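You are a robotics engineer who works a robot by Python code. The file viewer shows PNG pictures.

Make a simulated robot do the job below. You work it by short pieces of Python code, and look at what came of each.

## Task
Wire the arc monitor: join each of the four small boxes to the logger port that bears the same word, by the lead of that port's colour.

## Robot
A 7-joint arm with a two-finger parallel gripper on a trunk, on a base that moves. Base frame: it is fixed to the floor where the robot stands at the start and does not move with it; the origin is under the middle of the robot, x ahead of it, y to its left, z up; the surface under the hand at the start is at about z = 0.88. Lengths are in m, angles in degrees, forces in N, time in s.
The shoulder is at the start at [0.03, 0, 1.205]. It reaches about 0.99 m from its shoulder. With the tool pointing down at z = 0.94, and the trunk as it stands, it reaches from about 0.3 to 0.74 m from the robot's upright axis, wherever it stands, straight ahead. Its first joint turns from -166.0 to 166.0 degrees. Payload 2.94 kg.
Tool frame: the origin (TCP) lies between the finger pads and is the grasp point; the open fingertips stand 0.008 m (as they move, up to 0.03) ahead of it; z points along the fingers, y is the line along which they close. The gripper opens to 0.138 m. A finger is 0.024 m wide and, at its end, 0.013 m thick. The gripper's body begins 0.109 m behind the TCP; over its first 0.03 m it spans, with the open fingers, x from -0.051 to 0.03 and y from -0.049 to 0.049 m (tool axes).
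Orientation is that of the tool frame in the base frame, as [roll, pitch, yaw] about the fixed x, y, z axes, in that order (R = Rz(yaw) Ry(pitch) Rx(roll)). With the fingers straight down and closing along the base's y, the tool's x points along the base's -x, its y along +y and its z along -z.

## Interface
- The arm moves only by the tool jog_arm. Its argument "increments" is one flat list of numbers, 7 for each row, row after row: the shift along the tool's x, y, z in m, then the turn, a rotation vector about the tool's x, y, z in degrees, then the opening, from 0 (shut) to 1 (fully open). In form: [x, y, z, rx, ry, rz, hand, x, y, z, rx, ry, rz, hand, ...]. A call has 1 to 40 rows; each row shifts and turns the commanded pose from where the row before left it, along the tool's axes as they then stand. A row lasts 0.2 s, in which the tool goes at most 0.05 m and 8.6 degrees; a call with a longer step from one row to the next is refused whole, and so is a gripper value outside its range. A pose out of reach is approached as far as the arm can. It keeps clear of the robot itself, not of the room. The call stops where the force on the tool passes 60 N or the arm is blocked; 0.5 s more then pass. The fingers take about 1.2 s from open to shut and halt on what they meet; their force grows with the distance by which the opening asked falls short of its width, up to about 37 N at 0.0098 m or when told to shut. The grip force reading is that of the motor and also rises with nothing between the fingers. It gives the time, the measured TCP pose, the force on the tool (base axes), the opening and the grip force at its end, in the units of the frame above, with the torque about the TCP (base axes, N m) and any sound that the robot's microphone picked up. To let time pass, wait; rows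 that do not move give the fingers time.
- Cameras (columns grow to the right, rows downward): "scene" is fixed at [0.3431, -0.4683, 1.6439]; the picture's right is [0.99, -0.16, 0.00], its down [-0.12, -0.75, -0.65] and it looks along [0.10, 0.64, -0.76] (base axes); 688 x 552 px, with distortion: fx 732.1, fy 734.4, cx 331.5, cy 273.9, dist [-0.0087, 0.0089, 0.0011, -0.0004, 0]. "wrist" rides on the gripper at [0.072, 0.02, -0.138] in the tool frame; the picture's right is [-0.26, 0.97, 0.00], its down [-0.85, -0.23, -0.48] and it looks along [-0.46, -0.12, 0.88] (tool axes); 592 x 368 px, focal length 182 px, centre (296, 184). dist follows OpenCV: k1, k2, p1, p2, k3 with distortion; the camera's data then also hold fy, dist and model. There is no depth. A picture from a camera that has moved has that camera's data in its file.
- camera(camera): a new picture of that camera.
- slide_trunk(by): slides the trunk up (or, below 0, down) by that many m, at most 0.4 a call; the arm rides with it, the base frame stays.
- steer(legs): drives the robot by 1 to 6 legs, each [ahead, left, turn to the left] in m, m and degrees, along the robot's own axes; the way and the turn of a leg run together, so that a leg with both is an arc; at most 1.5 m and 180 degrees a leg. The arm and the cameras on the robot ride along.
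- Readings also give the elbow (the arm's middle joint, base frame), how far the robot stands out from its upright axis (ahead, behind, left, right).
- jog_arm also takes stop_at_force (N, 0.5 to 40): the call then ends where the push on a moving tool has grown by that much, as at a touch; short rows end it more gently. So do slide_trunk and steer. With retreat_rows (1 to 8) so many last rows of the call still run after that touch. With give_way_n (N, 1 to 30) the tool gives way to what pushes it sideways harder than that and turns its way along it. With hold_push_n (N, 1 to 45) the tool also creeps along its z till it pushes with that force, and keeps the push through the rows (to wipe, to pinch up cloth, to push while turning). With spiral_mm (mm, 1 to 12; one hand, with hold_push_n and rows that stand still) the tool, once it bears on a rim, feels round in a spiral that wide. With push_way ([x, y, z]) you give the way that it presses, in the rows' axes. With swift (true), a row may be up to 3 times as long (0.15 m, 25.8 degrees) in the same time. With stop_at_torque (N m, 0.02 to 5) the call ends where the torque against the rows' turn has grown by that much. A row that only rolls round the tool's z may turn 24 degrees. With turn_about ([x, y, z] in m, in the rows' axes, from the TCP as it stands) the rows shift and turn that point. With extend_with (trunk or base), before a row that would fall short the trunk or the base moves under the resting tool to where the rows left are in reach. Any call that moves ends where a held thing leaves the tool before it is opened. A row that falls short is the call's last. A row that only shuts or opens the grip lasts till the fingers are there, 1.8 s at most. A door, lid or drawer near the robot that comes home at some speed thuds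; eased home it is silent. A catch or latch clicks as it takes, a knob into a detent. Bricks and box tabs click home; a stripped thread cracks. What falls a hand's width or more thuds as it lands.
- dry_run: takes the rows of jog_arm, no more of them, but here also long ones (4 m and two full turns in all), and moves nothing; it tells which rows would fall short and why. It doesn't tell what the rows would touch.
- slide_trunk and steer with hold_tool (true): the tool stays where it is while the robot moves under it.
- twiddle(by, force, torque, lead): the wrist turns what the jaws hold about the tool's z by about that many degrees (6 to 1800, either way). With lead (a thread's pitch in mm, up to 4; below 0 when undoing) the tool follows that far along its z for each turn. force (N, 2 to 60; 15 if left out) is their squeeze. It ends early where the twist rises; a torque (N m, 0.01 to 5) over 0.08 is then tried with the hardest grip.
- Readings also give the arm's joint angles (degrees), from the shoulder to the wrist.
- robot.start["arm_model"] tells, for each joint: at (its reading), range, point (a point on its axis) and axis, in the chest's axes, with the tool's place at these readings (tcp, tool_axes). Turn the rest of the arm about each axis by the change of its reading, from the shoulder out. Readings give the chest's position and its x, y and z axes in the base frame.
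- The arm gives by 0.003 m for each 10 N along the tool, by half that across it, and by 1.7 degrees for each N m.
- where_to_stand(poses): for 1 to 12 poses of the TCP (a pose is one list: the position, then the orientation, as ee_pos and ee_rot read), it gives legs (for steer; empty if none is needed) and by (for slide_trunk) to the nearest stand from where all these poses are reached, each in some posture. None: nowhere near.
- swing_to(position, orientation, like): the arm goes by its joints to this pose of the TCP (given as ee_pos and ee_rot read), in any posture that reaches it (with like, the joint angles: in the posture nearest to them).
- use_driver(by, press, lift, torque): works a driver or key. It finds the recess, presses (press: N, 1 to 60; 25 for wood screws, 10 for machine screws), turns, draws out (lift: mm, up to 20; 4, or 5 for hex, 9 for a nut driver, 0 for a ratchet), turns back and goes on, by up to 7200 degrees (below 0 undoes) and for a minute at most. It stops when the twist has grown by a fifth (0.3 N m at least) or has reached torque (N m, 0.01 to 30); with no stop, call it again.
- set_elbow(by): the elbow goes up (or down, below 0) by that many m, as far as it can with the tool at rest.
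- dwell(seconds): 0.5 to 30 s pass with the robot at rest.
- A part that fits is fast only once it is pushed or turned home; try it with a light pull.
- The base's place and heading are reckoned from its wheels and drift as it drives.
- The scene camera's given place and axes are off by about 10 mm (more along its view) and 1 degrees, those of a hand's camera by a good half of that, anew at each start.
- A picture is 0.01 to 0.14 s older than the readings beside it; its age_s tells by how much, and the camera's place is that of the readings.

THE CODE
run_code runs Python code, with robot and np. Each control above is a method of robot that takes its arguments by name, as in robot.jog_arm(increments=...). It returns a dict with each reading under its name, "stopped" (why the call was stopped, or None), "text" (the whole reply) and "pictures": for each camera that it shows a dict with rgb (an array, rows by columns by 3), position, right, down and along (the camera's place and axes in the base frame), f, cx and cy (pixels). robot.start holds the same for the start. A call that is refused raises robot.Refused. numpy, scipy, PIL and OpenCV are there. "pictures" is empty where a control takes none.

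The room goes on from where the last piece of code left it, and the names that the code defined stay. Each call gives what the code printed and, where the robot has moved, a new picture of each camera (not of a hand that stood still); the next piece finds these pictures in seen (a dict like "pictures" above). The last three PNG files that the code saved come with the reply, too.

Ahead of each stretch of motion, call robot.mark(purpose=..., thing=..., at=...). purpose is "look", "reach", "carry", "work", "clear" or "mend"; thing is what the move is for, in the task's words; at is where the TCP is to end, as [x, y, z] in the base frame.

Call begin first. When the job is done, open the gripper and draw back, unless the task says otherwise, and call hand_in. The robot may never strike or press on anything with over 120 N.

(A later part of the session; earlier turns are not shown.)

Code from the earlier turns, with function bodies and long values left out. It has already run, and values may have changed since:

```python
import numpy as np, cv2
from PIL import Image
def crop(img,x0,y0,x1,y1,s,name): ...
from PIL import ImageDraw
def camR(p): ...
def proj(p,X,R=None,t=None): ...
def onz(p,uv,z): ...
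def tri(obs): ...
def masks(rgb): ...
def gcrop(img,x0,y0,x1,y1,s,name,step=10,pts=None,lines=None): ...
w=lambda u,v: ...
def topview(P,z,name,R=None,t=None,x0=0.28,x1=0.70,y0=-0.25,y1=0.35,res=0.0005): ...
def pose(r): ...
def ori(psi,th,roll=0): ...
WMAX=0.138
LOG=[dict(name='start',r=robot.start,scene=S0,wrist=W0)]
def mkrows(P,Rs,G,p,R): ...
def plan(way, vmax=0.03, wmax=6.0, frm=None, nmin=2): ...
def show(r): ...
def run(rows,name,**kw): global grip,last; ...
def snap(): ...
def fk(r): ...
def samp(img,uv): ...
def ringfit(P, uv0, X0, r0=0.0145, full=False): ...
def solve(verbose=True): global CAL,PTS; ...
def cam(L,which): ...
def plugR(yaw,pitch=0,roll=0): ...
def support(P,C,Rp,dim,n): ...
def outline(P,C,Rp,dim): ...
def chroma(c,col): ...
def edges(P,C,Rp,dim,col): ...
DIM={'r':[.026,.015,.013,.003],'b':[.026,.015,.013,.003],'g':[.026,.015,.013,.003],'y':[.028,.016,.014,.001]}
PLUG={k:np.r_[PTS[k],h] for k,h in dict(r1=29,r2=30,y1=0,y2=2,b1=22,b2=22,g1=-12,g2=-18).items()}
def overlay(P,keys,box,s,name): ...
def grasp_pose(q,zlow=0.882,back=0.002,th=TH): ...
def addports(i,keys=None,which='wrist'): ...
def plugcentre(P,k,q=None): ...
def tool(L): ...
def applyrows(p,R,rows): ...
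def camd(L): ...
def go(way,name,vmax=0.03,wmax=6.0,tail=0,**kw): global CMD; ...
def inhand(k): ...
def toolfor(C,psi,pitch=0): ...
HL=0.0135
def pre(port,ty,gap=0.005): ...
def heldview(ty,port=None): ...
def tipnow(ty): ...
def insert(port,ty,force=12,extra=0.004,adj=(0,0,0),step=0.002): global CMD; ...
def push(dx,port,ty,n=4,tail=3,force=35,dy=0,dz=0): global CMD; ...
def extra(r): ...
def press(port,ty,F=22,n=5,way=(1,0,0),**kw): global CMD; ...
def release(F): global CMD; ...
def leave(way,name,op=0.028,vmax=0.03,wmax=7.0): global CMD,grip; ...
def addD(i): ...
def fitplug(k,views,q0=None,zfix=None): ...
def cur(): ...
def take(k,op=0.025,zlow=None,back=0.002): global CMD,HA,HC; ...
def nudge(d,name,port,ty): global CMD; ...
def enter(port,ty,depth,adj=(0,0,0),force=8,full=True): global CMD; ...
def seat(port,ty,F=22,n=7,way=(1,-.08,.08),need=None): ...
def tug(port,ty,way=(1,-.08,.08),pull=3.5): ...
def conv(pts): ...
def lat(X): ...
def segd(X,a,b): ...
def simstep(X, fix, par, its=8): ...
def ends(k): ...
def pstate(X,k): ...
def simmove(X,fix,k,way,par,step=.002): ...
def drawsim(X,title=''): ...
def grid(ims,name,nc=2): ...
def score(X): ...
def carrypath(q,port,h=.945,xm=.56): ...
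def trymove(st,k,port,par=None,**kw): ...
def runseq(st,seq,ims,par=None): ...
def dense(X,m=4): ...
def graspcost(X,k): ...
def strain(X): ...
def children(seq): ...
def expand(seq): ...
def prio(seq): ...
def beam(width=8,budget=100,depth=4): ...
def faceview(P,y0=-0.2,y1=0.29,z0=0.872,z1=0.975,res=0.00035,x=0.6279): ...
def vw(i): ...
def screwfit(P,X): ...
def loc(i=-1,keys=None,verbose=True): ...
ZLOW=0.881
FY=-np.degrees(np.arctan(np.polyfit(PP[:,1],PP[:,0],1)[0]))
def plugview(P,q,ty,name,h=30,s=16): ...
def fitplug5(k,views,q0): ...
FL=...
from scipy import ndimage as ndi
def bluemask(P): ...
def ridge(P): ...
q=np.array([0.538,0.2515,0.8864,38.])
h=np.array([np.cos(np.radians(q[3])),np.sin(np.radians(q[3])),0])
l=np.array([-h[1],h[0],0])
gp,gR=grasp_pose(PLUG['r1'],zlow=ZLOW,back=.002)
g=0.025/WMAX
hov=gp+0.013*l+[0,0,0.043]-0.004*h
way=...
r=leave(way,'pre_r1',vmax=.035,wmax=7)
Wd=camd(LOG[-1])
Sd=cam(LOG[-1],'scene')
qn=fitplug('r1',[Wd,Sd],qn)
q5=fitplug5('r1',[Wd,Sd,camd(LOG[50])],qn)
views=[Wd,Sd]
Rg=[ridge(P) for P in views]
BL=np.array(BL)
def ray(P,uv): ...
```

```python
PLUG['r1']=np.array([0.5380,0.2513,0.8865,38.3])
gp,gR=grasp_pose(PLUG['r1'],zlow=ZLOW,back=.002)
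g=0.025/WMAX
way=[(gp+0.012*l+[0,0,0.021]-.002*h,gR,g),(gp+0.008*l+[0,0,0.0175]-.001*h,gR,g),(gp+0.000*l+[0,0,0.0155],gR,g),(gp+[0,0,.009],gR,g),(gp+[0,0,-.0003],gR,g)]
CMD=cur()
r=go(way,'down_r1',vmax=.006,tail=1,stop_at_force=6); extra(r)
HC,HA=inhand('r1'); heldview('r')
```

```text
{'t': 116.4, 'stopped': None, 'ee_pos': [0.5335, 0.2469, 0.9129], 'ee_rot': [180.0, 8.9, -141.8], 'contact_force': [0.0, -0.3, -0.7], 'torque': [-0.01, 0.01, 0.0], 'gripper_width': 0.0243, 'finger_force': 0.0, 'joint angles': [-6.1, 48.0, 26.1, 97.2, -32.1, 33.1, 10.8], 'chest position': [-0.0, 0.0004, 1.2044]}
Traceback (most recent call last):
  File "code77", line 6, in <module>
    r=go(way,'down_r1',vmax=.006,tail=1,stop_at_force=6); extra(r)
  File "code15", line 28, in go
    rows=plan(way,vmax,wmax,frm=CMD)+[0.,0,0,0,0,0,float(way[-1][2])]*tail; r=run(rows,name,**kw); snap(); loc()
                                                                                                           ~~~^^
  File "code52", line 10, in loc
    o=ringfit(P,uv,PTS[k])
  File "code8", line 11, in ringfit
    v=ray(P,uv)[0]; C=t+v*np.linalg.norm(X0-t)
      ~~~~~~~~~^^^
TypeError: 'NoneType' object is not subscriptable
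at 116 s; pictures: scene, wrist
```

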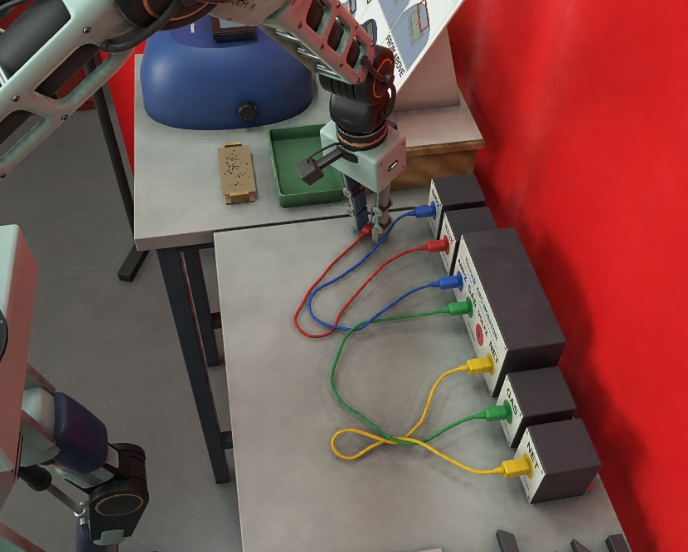

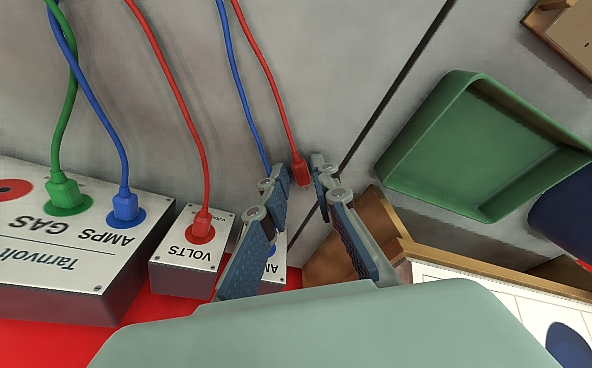

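```python
import linecache,re
src=''.join(linecache.cache['code2'][2]); exec(re.search(r'^def ray\(.*\n(?:[ \t]+.*\n)*',src,re.M).group(0))
loc(); CMD=(way[-1][0],way[-1][1]); print(cur()[0], ((cur()[0]-gp)*1e3).round(1))
Wd=camd(LOG[-1]); qn=fitplug('r1',[Wd],PLUG['r1'])
HC,HA=inhand('r1'); heldview('r')
```

```text
loc 8 [-0.04 -0.   -0.02] [-0.2 -0.8 -0.1] rms 0.35
[0.53338121 0.24593787 0.91256877] [ 0.6 -1.2  0.1]
r1 [ 0.5382  0.2515  0.8864 38.5933] rms 0.16 [24]
in hand [-0.0029  0.0014  0.0268]
held [ 0.5389  0.2502  0.8865 38.2998  0.0001] tip [0.5565 0.2641 0.8865] None
at 116 s; pictures: a.png, b.png
```

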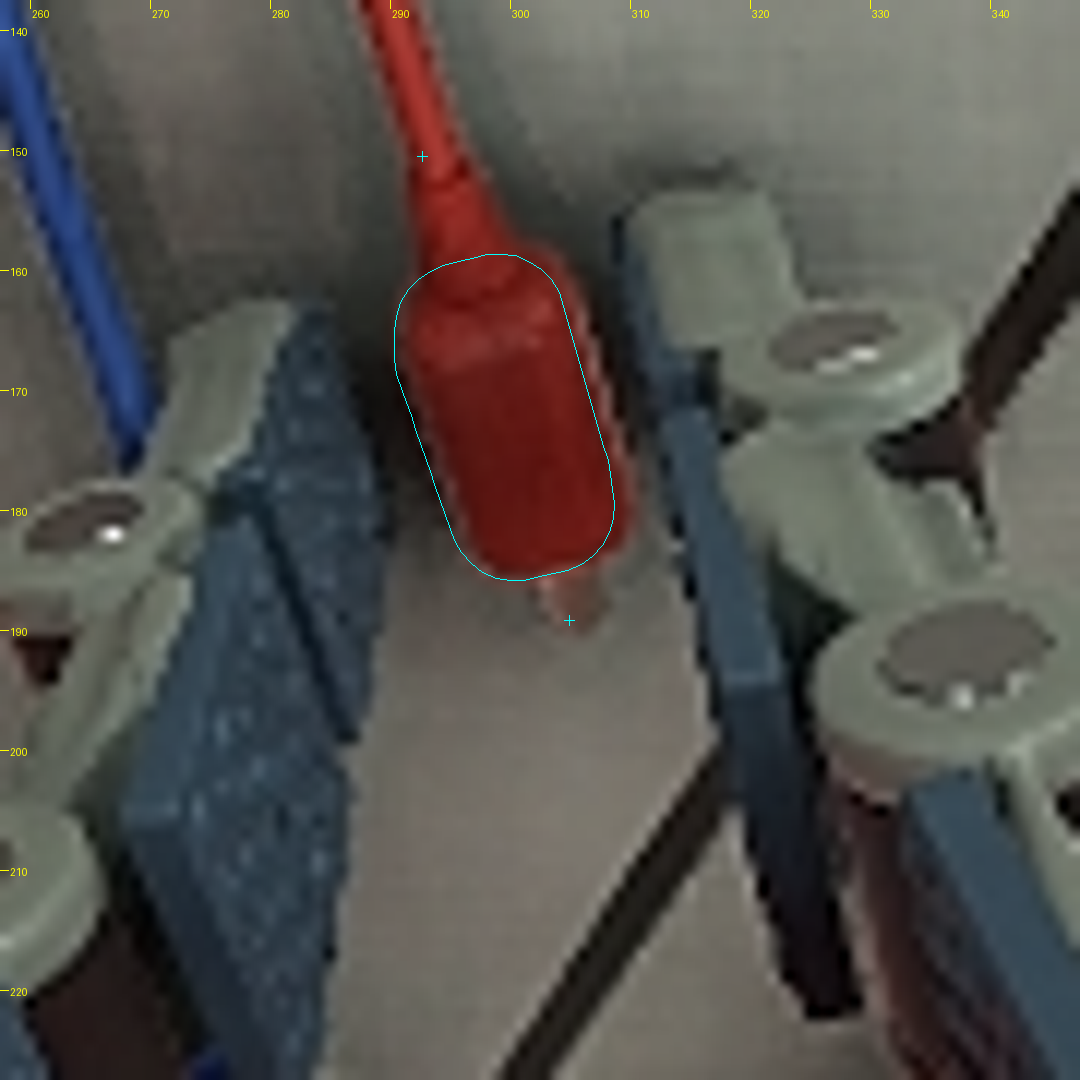

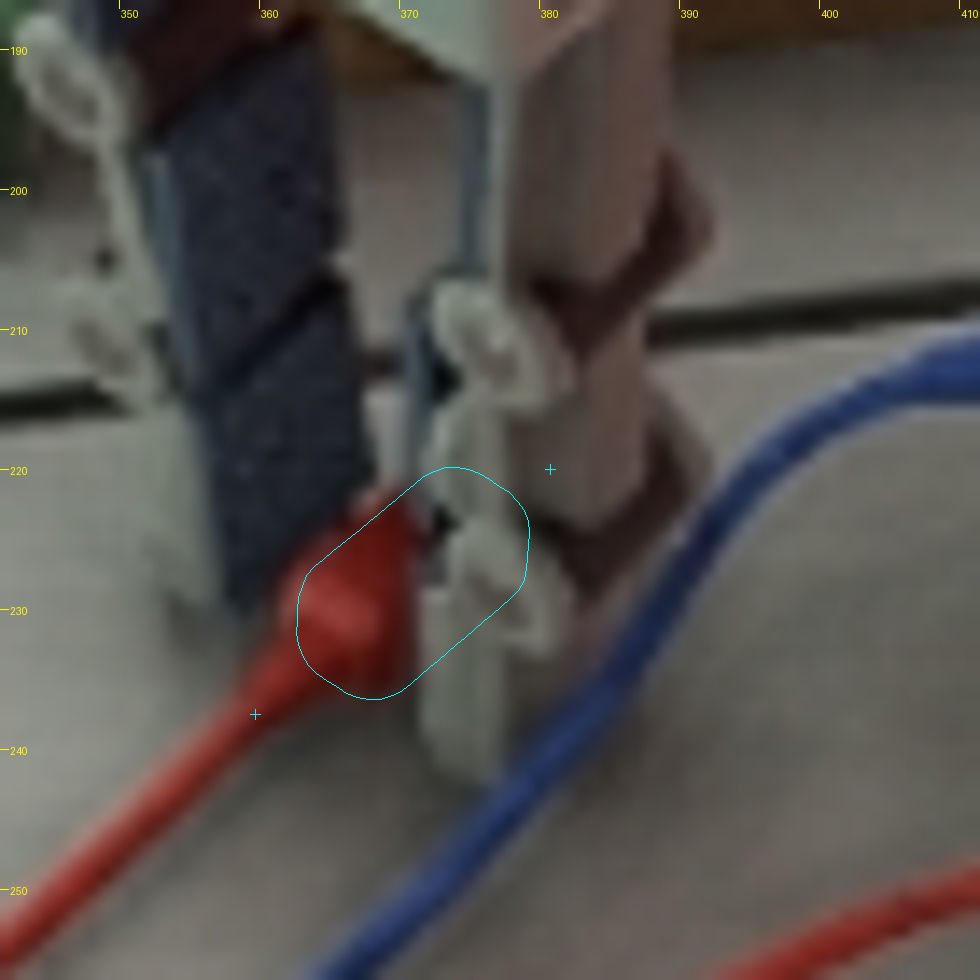

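```python
r=run([0.,0,0,0,0,0,0.],'grip_r1'); snap(); loc(); extra(r)
PLUG['r1']=np.array([0.5381,0.2514,0.8865,38.3])
HC,HA=inhand('r1'); heldview('r'); CMD=cur()
```

```text
{'t': 117.2, 'stopped': None, 'ee_pos': [0.5334, 0.2469, 0.9129], 'ee_rot': [180.0, 8.9, -141.8], 'contact_force': [-1.1, -0.3, 0.1], 'torque': [0.01, 0.01, 0.0], 'gripper_width': 0.0151, 'finger_force': 36.8, 'joint angles': [-6.1, 48.0, 26.1, 97.2, -32.1, 33.1, 10.8], 'chest position': [-0.0, 0.0004, 1.2044]}
loc 8 [-0.05 -0.   -0.02] [-0.2 -0.7 -0.2] rms 0.35
['mean force: [-0.44, 0.19, 0.34]']
in hand [-0.0031  0.0013  0.0267]
held [ 0.5389  0.2504  0.8865 38.2991  0.0001] tip [0.5566 0.2643 0.8865] None
at 117 s; pictures: scene, wrist, a.png, b.png
```

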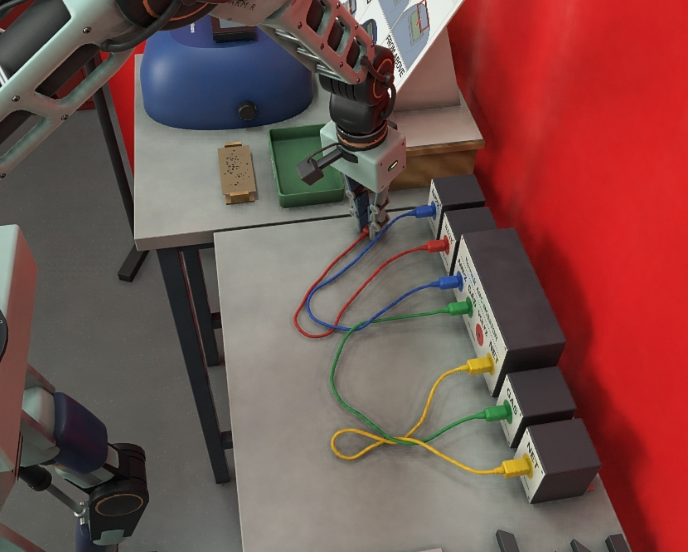

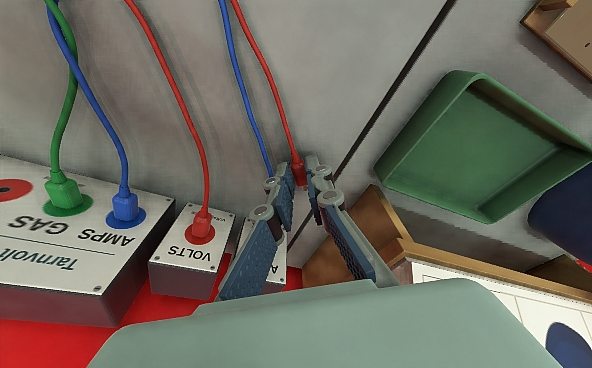

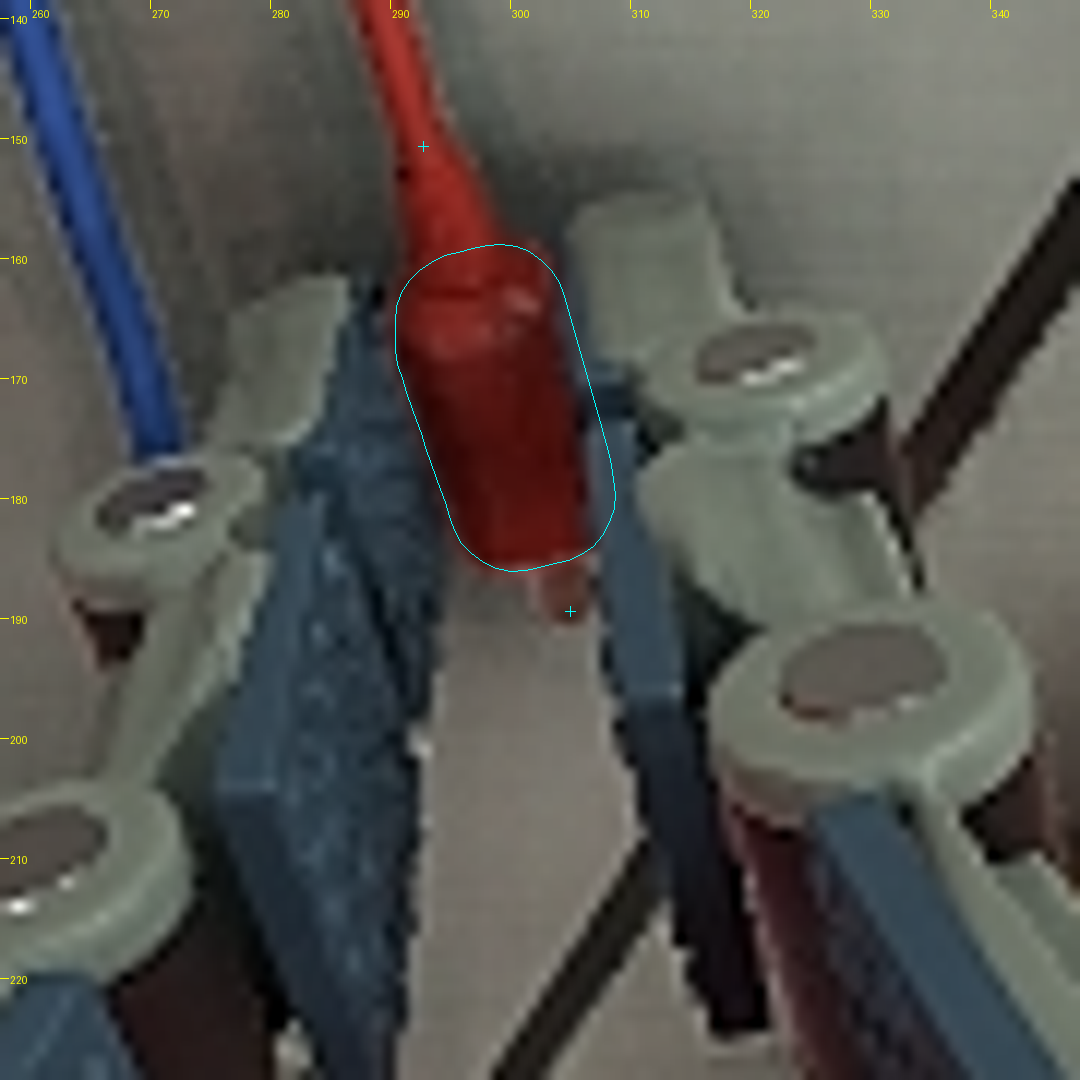

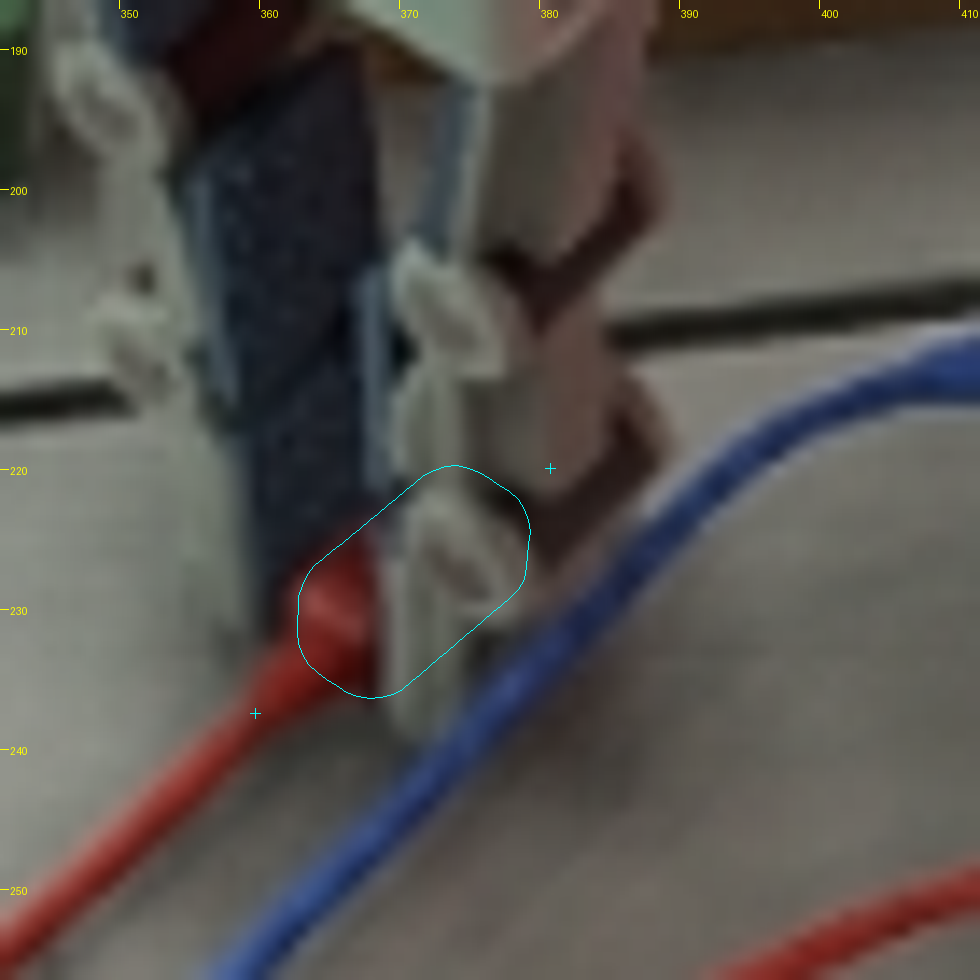

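```python
W=[((0.536,0.2515,0.912),38),((0.535,0.238,0.947),34),((0.542,0.16,0.958),15),((0.556,0.065,0.955),-2),((0.578,0.024,0.930),-2),(pre('lVOLTS','r'),FY)]
way=[(*toolfor(C,psi),0) for C,psi in W]
robot.mark(purpose='carry',thing="the red plug to the logger's VOLTS port",at=way[-1][0].tolist())
r=go(way,'carry_r1',vmax=.021,wmax=6); extra(r); heldview('r','lVOLTS')
```

```text
{'t': 121.5, 'stopped': None, 'ee_pos': [0.5936, 0.0216, 0.9434], 'ee_rot': [-179.9, 9.2, 180.0], 'contact_force': [0.5, 0.0, 0.0], 'torque': [-0.01, -0.02, 0.01], 'gripper_width': 0.0151, 'finger_force': 36.9, 'joint angles': [10.6, 42.8, 17.7, 97.1, -22.3, 34.2, 19.3], 'chest position': [-0.0001, 0.0004, 1.2041]}
loc 12 [ 0.05 -0.    0.01] [-0.  -0.2  0.2] rms 0.26
rows 20 at [0.5931 0.0216 0.943 ] err mm [0.2 0.7 0.1] deg [-0.09 -0.31 -0.07]
[]
held [0.6004 0.0215 0.9171 0.0288 0.3102] tip [0.6229 0.0215 0.9173] [0.6275 0.0208 0.917 ]
at 122 s; pictures: scene, wrist, a.png, b.png
```

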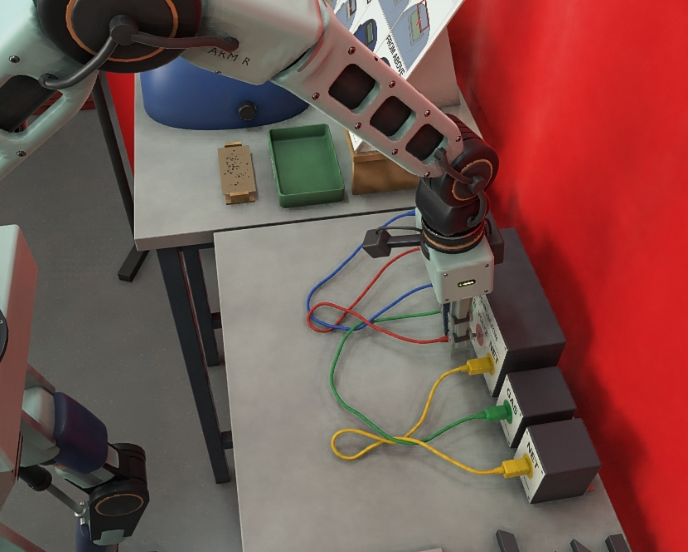

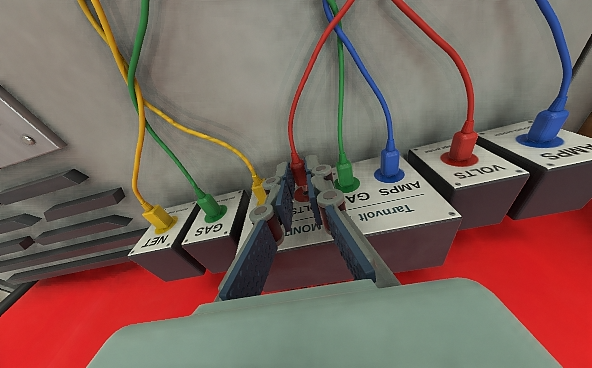

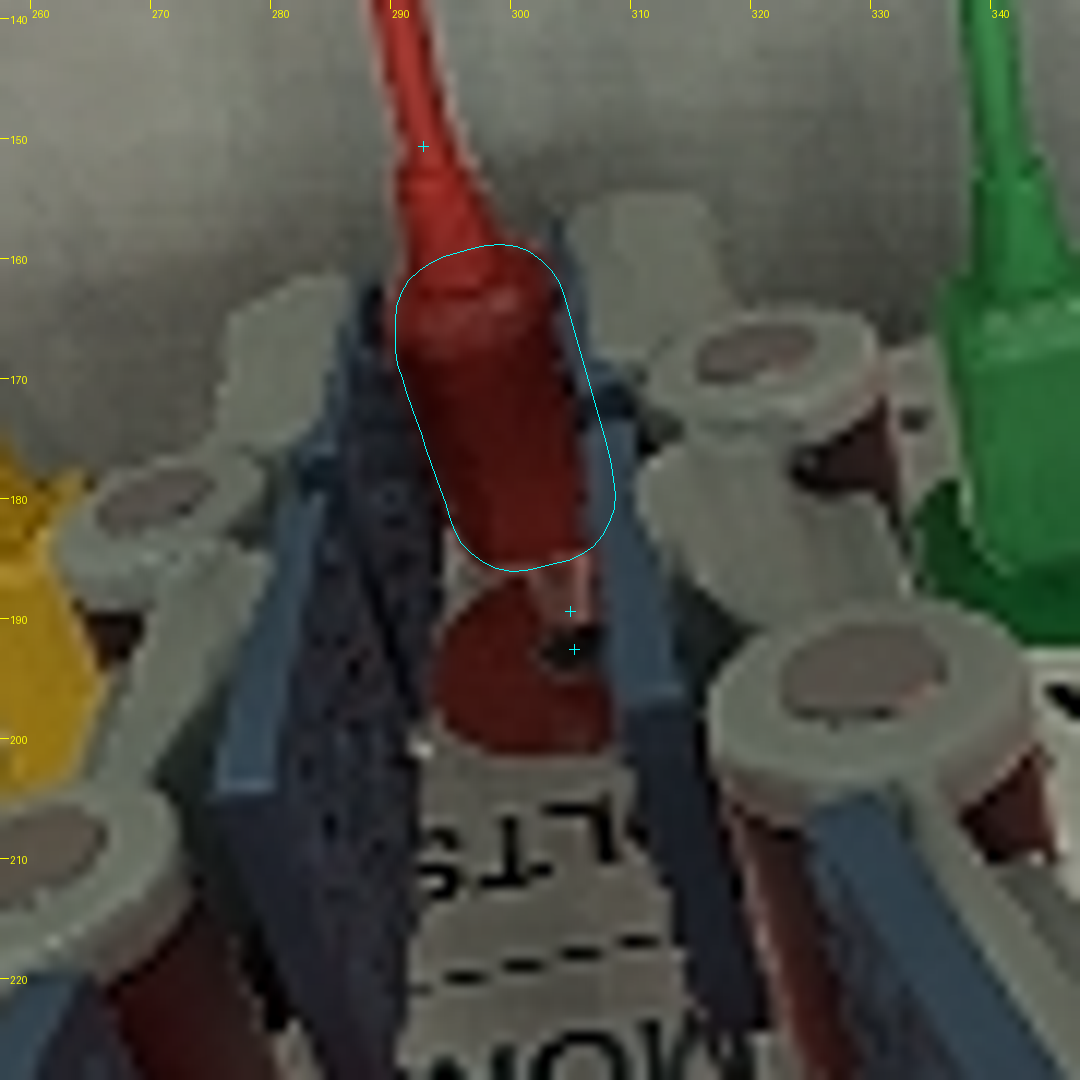

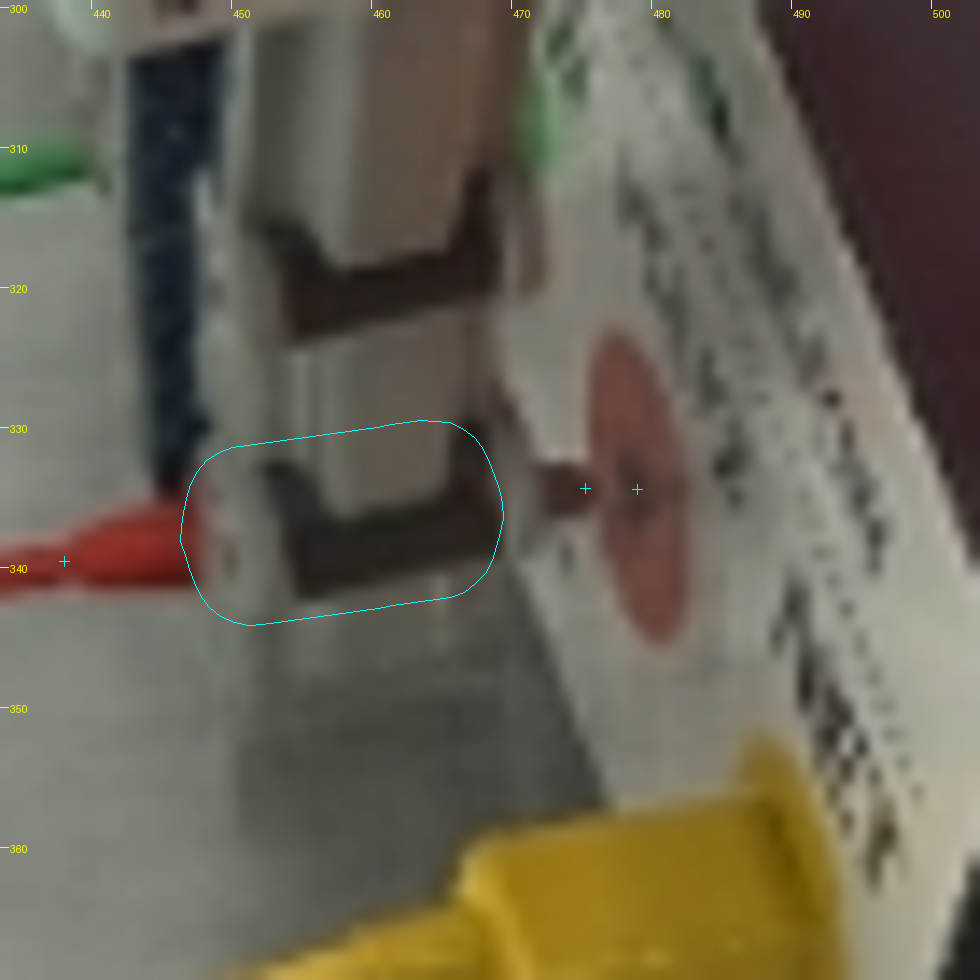

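```python
t=enter('lVOLTS','r',0.007,adj=(0,.0001,0),force=9)
FL=None
if t[0]>.002:
    if seat('lVOLTS','r',n=6,way=(1,-.02,.08)): FL=tug('lVOLTS','r',way=(1,-.02,.08))
print(FL); heldview('r','lVOLTS')
```

```text
to port mm [ 4.7 -0.6 -0.3]
{'t': 123.7, 'stopped': "stopped in row 7: the force on the tool changed by as much as was asked; the commanded pose now lies on the row's line, as far along as the tool got", 'ee_pos': [0.6006, 0.0206, 0.9427], 'ee_rot': [-180.0, 8.8, -180.0], 'contact_force': [-3.8, 1.1, 1.7], 'torque': [0.01, 0.04, 0.03], 'gripper_width': 0.0151, 'finger_force': 36.8, 'joint angles': [10.5, 43.9, 17.8, 94.9, -22.0, 35.6, 18.7], 'chest position': [-0.0004, 0.0004, 1.2041]}
loc 11 [ 0.01 -0.02 -0.  ] [0.5 0.1 0.6] rms 0.4
["stopped in row 7: the force on the tool changed by as much as was asked; the commanded pose now lies on the row's line, as far along as the tool got"]
tip rel port mm [3.3 0.1 0.4]
{'t': 125.1, 'stopped': None, 'ee_pos': [0.6073, 0.021, 0.9437], 'ee_rot': [-179.8, 7.6, 180.0], 'contact_force': [-21.8, 0.4, 3.7], 'torque': [0.01, 0.24, -0.01], 'gripper_width': 0.0151, 'finger_force': 36.3, 'joint angles': [10.3, 45.6, 18.0, 91.5, -21.5, 38.7, 17.9], 'chest position': [-0.003, -0.0002, 1.2033]}
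loc 12 [ 0.03 -0.02  0.03] [0.2 0.6 0.8] rms 0.35
['mean force: [-13.49, -0.02, 2.9]', 'heard: snap']
tip rel port mm [8.4 0.1 0.3]
SEATED
{'t': 126.1, 'stopped': None, 'ee_pos': [0.6068, 0.0209, 0.9432], 'ee_rot': [-179.8, 8.8, -179.9], 'contact_force': [-2.4, -0.4, 2.9], 'torque': [0.0, 0.01, -0.05], 'gripper_width': 0.0151, 'finger_force': 36.5, 'joint angles': [10.3, 44.5, 17.7, 93.6, -21.8, 36.3, 18.4], 'chest position': [-0.0006, -0.0004, 1.2049]}
loc 13 [ 0.03 -0.02 -0.02] [ 0.1  0.1 -0.5] rms 0.49
['mean force: [-8.05, 0.21, 1.93]']
tip rel port mm [8.4 0.1 0.4]
{'t': 127.1, 'stopped': None, 'ee_pos': [0.6058, 0.021, 0.9436], 'ee_rot': [-179.8, 9.3, 180.0], 'contact_force': [6.2, -0.5, -1.1], 'torque': [0.01, -0.12, -0.03], 'gripper_width': 0.0151, 'finger_force': 36.6, 'joint angles': [10.2, 44.1, 17.5, 94.5, -21.9, 35.3, 18.7], 'chest position': [0.0008, 0.0006, 1.2037]}
loc 12 [ 0.02 -0.01 -0.01] [ 0.7 -0.7 -0.1] rms 0.37
['contact_force: [6.2, -0.5, -1.1]', 'mean force: [5.45, -1.05, -1.34]', 'torque: [0.01, -0.12, -0.03]', 'gripper_width: 0.0151', 'finger_force: 36.6']
tip rel port mm [8.4 0.1 0.4]
[ 5.45 -1.05 -1.34]
held [ 0.6134  0.021   0.9172 -0.0516  0.4554] tip [0.6359 0.0209 0.9174] [0.6275 0.0208 0.917 ]
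at 127 s; pictures: scene, wrist, a.png, b.png
```

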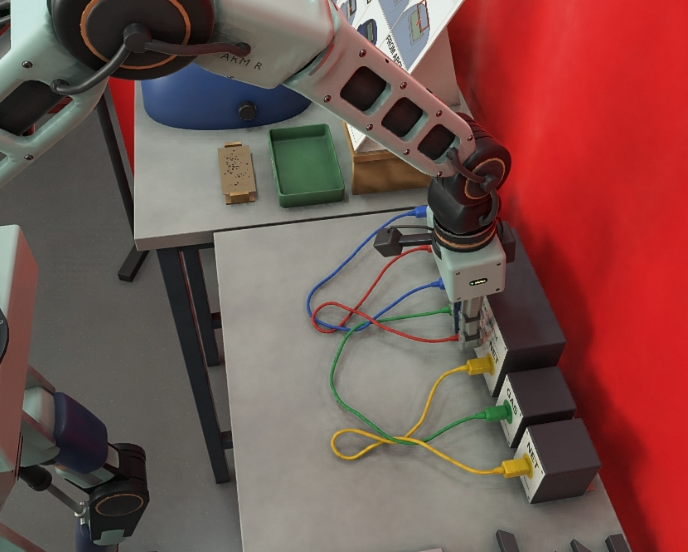

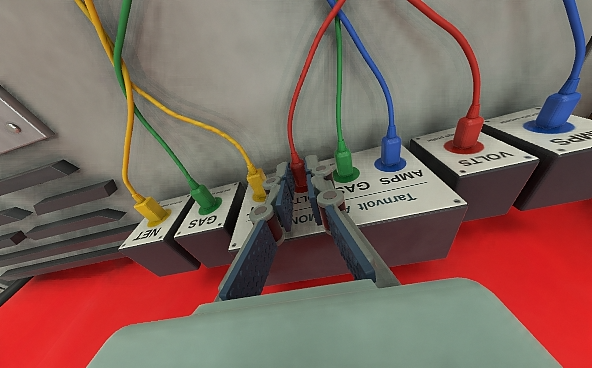

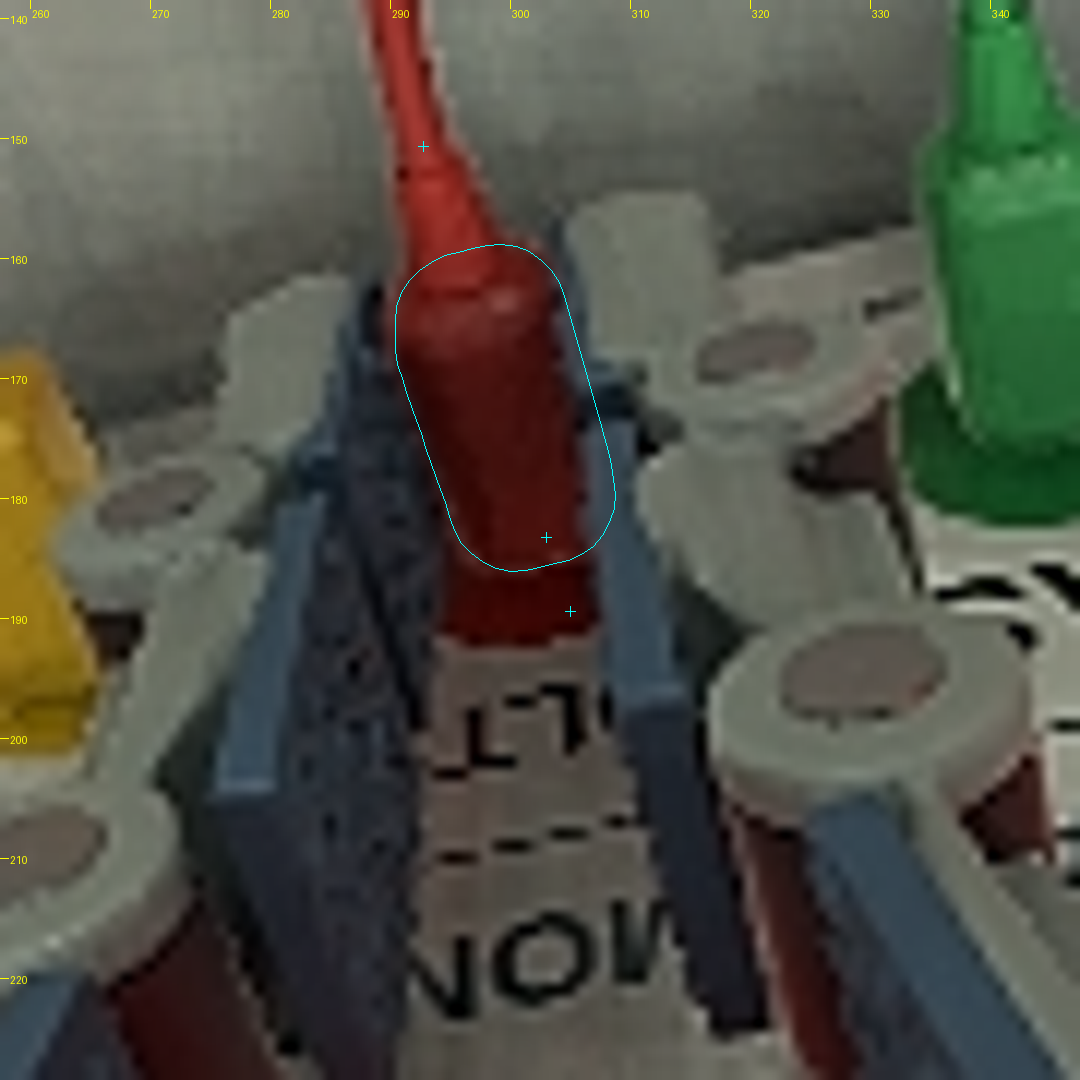

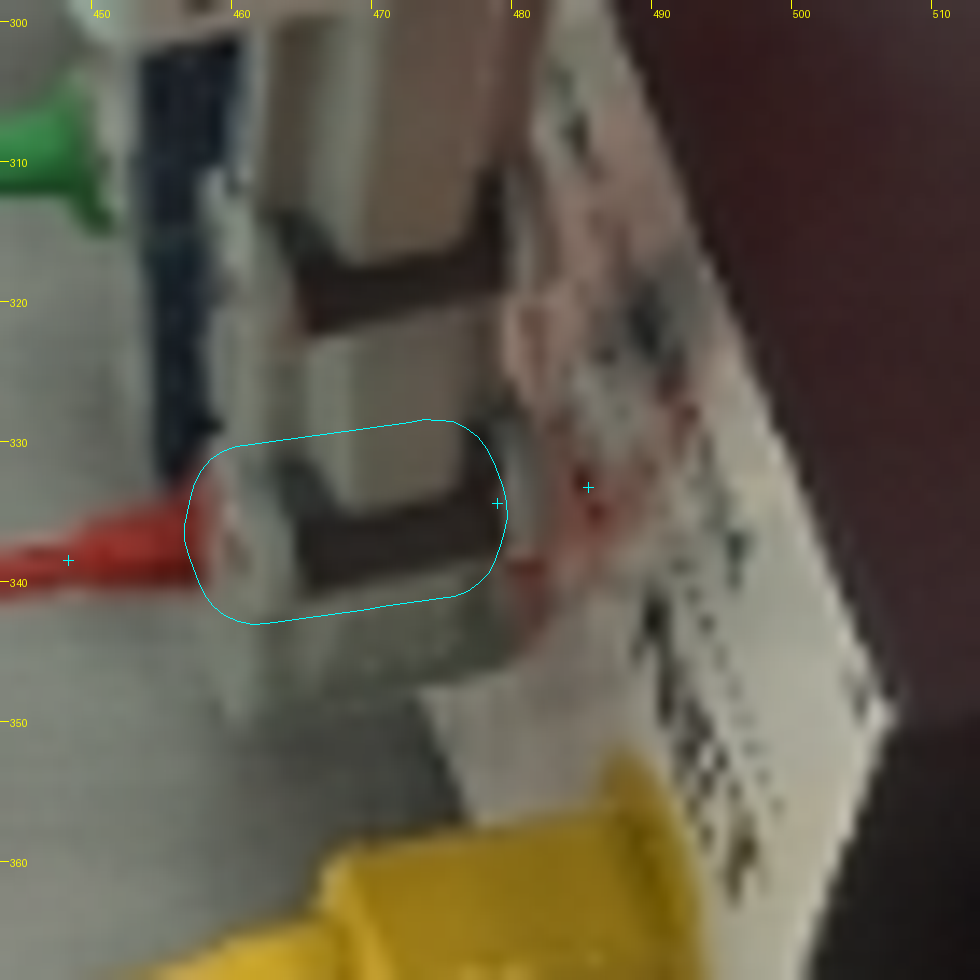

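```python
release(FL)
way=[(np.array([0.585,0.022,1.0]),ori(0,9),0.032/WMAX),(np.array([0.50,0.06,1.085]),ori(0,9),0.7)]
robot.mark(purpose='clear',thing='the wired arc monitor',at=way[-1][0].tolist())
r=leave(way,'clear',vmax=.03,wmax=7)
Wd=camd(LOG[-1]); Sd=cam(LOG[-1],'scene')
gcrop(Sd['rgb'],280,160,620,510,3.2,'a.png',step=0)
Image.fromarray(Wd['rgb']).rotate(180).resize((1480,920),Image.BICUBIC).save('b.png')
```

```text
{'t': 130.1, 'stopped': None, 'ee_pos': [0.4996, 0.0595, 1.0853], 'ee_rot': [-179.9, 8.9, -179.7], 'contact_force': [0.2, -0.4, 0.3], 'torque': [0.02, 0.04, -0.04], 'gripper_width': 0.0963, 'finger_force': 0.1, 'joint angles': [13.0, 17.6, 24.3, 111.4, -12.5, 44.2, 17.8], 'chest position': [-0.0003, -0.0001, 1.2048]}
loc 4 [-0.04 -0.01  0.02] [ 0.3 -0.1 -0.2] rms 0.36
[]
rows 10 at [0.4998 0.0586 1.0848] err mm [-0.2 -1.4 -0.2] deg [-0.12  0.04  0.24]
at 130 s; pictures: scene, wrist, a.png, b.png
```

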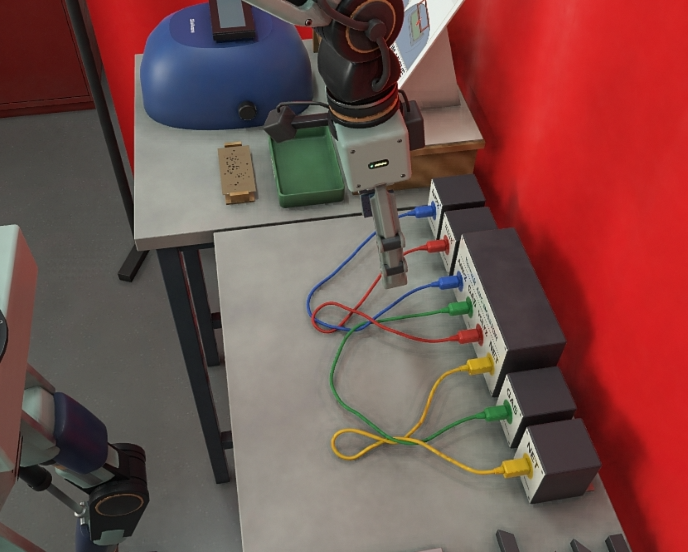

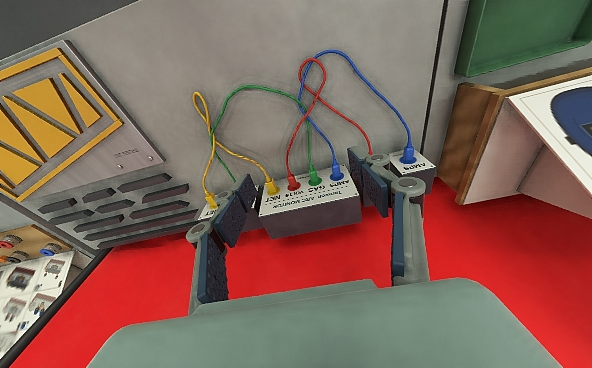

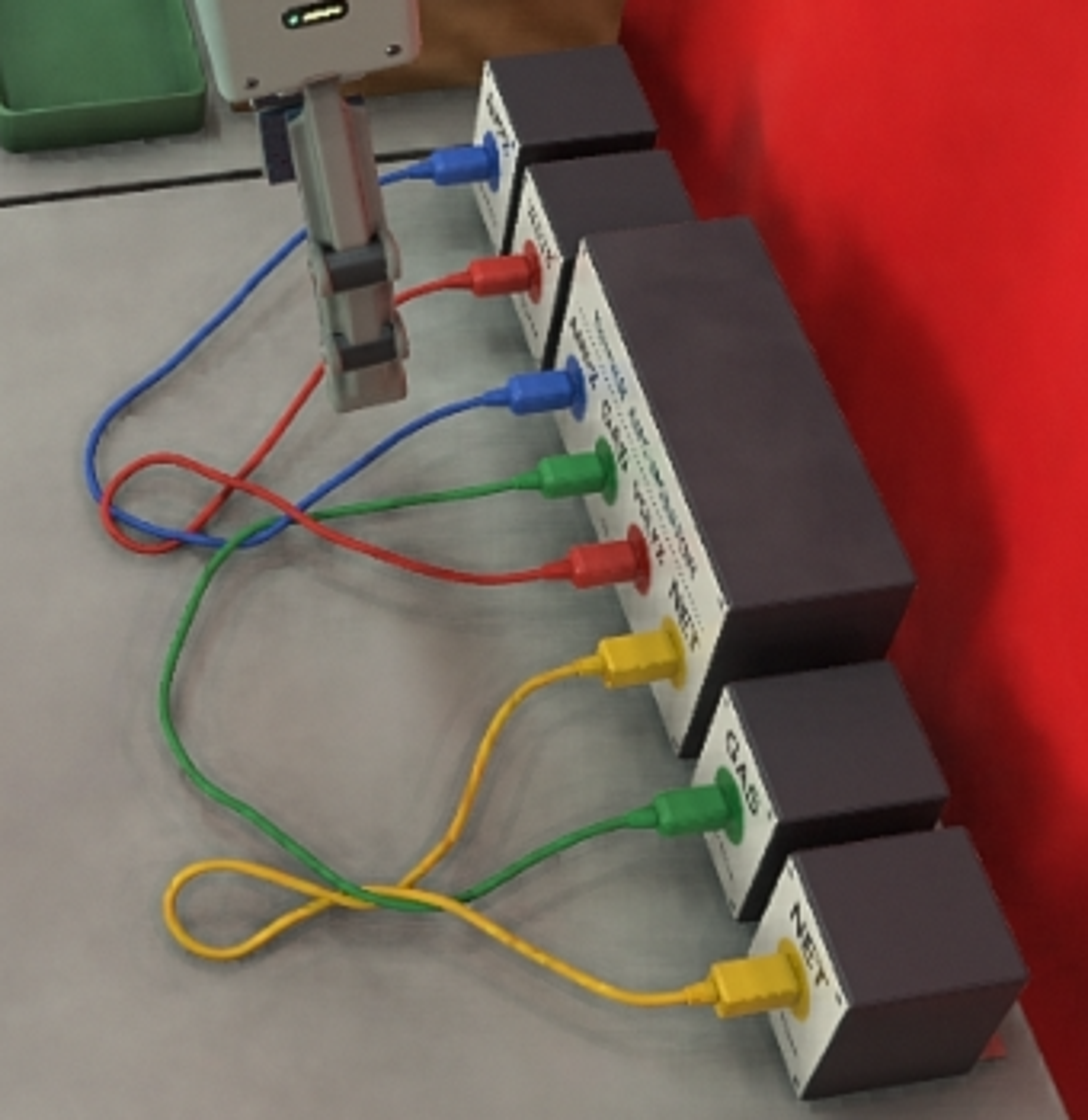

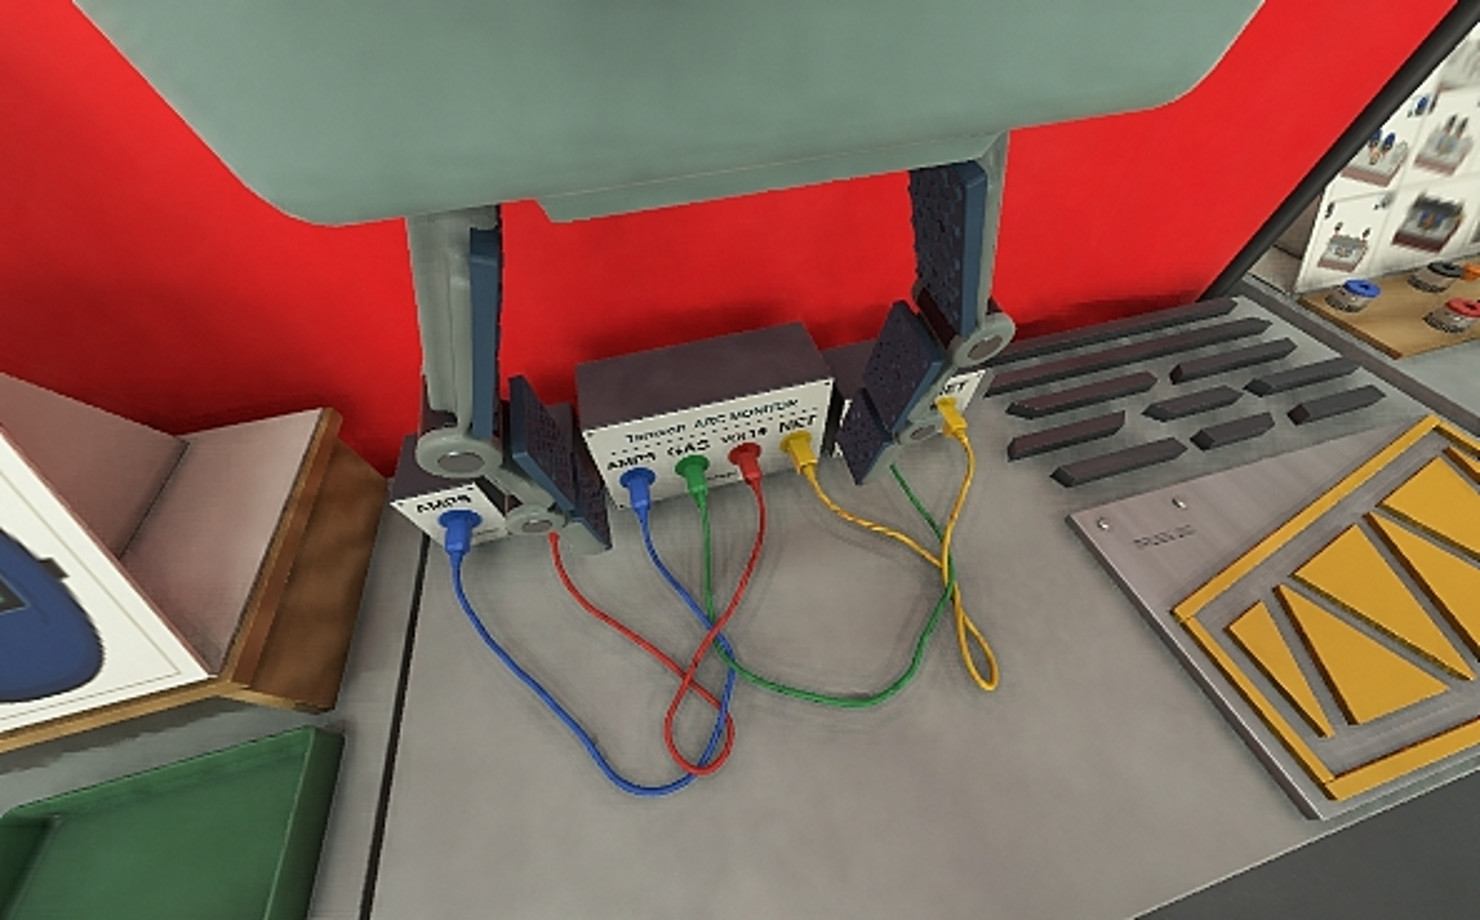

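```python
ty={'AMPS':'b','VOLTS':'r','GAS':'g','NET':'y'}
M=Image.new('RGB',(1400,700))
for j,k in enumerate(['bAMPS','bVOLTS','lAMPS','lGAS','lVOLTS','lNET','bGAS','bNET']):
    t_=ty[k[1:]]; q=np.r_[PTS[k]-[HL+.0006,0,0],FY]
    u,v=proj(Sd,q[:3])[0].astype(int); o=outline(Sd,q[:3],plugR(FY),DIM[t_])[0]
    im=gcrop(Sd['rgb'],u-25,v-25,u+25,v+25,7,None,step=0,lines=[np.r_[o,o[:1]]]); ImageDraw.Draw(im).text((5,5),k,fill=(255,255,0))
    M.paste(im,((j%4)*350,(j//4)*350))
M.save('a.png')
A=cam(LOG[0],'scene')['rgb']; B=Sd['rgb']
Image.fromarray(np.hstack([A,B])).save('b.png')
```

```text
at 130 s; pictures: a.png, b.png
```

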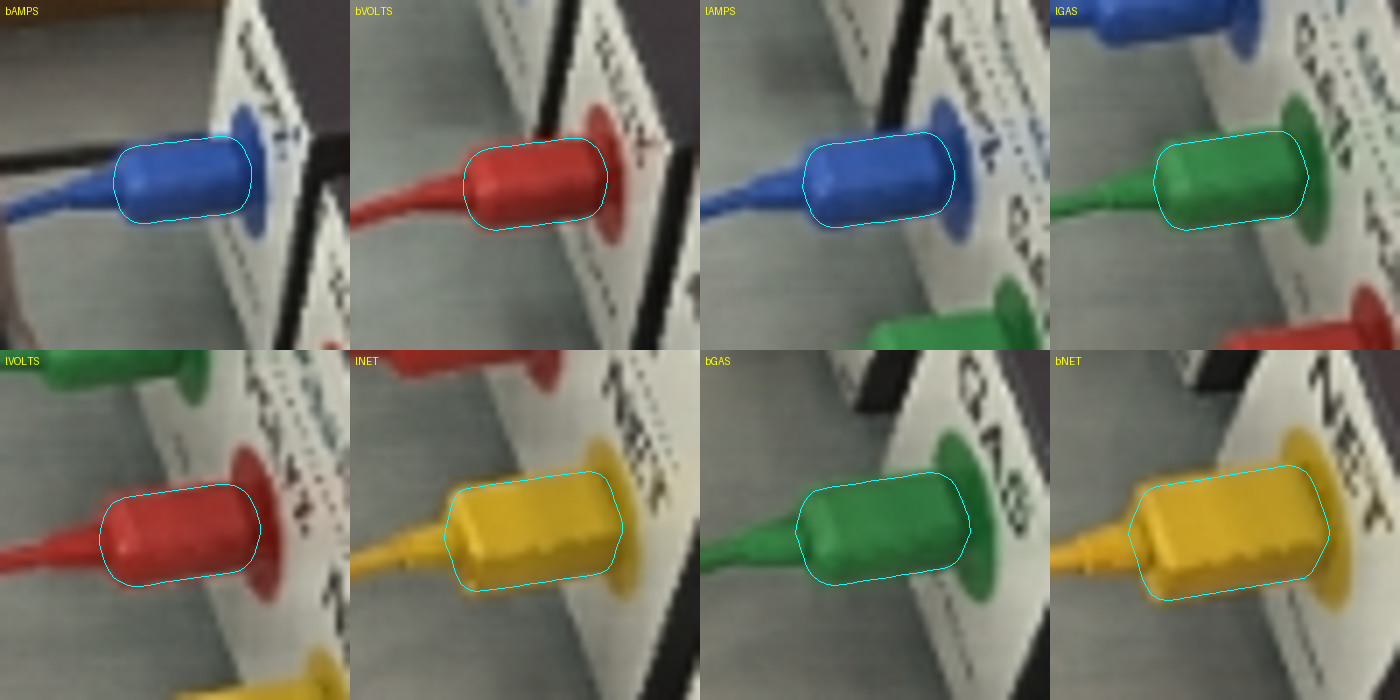

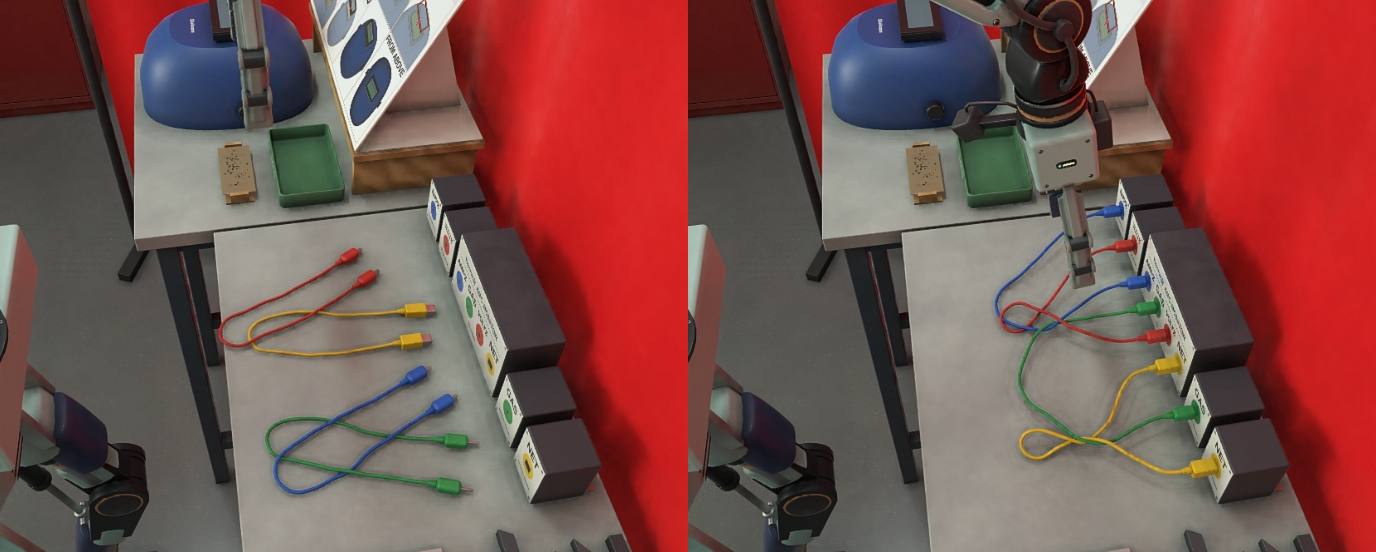

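Request:
hand_in()

```text
Handed in.
```

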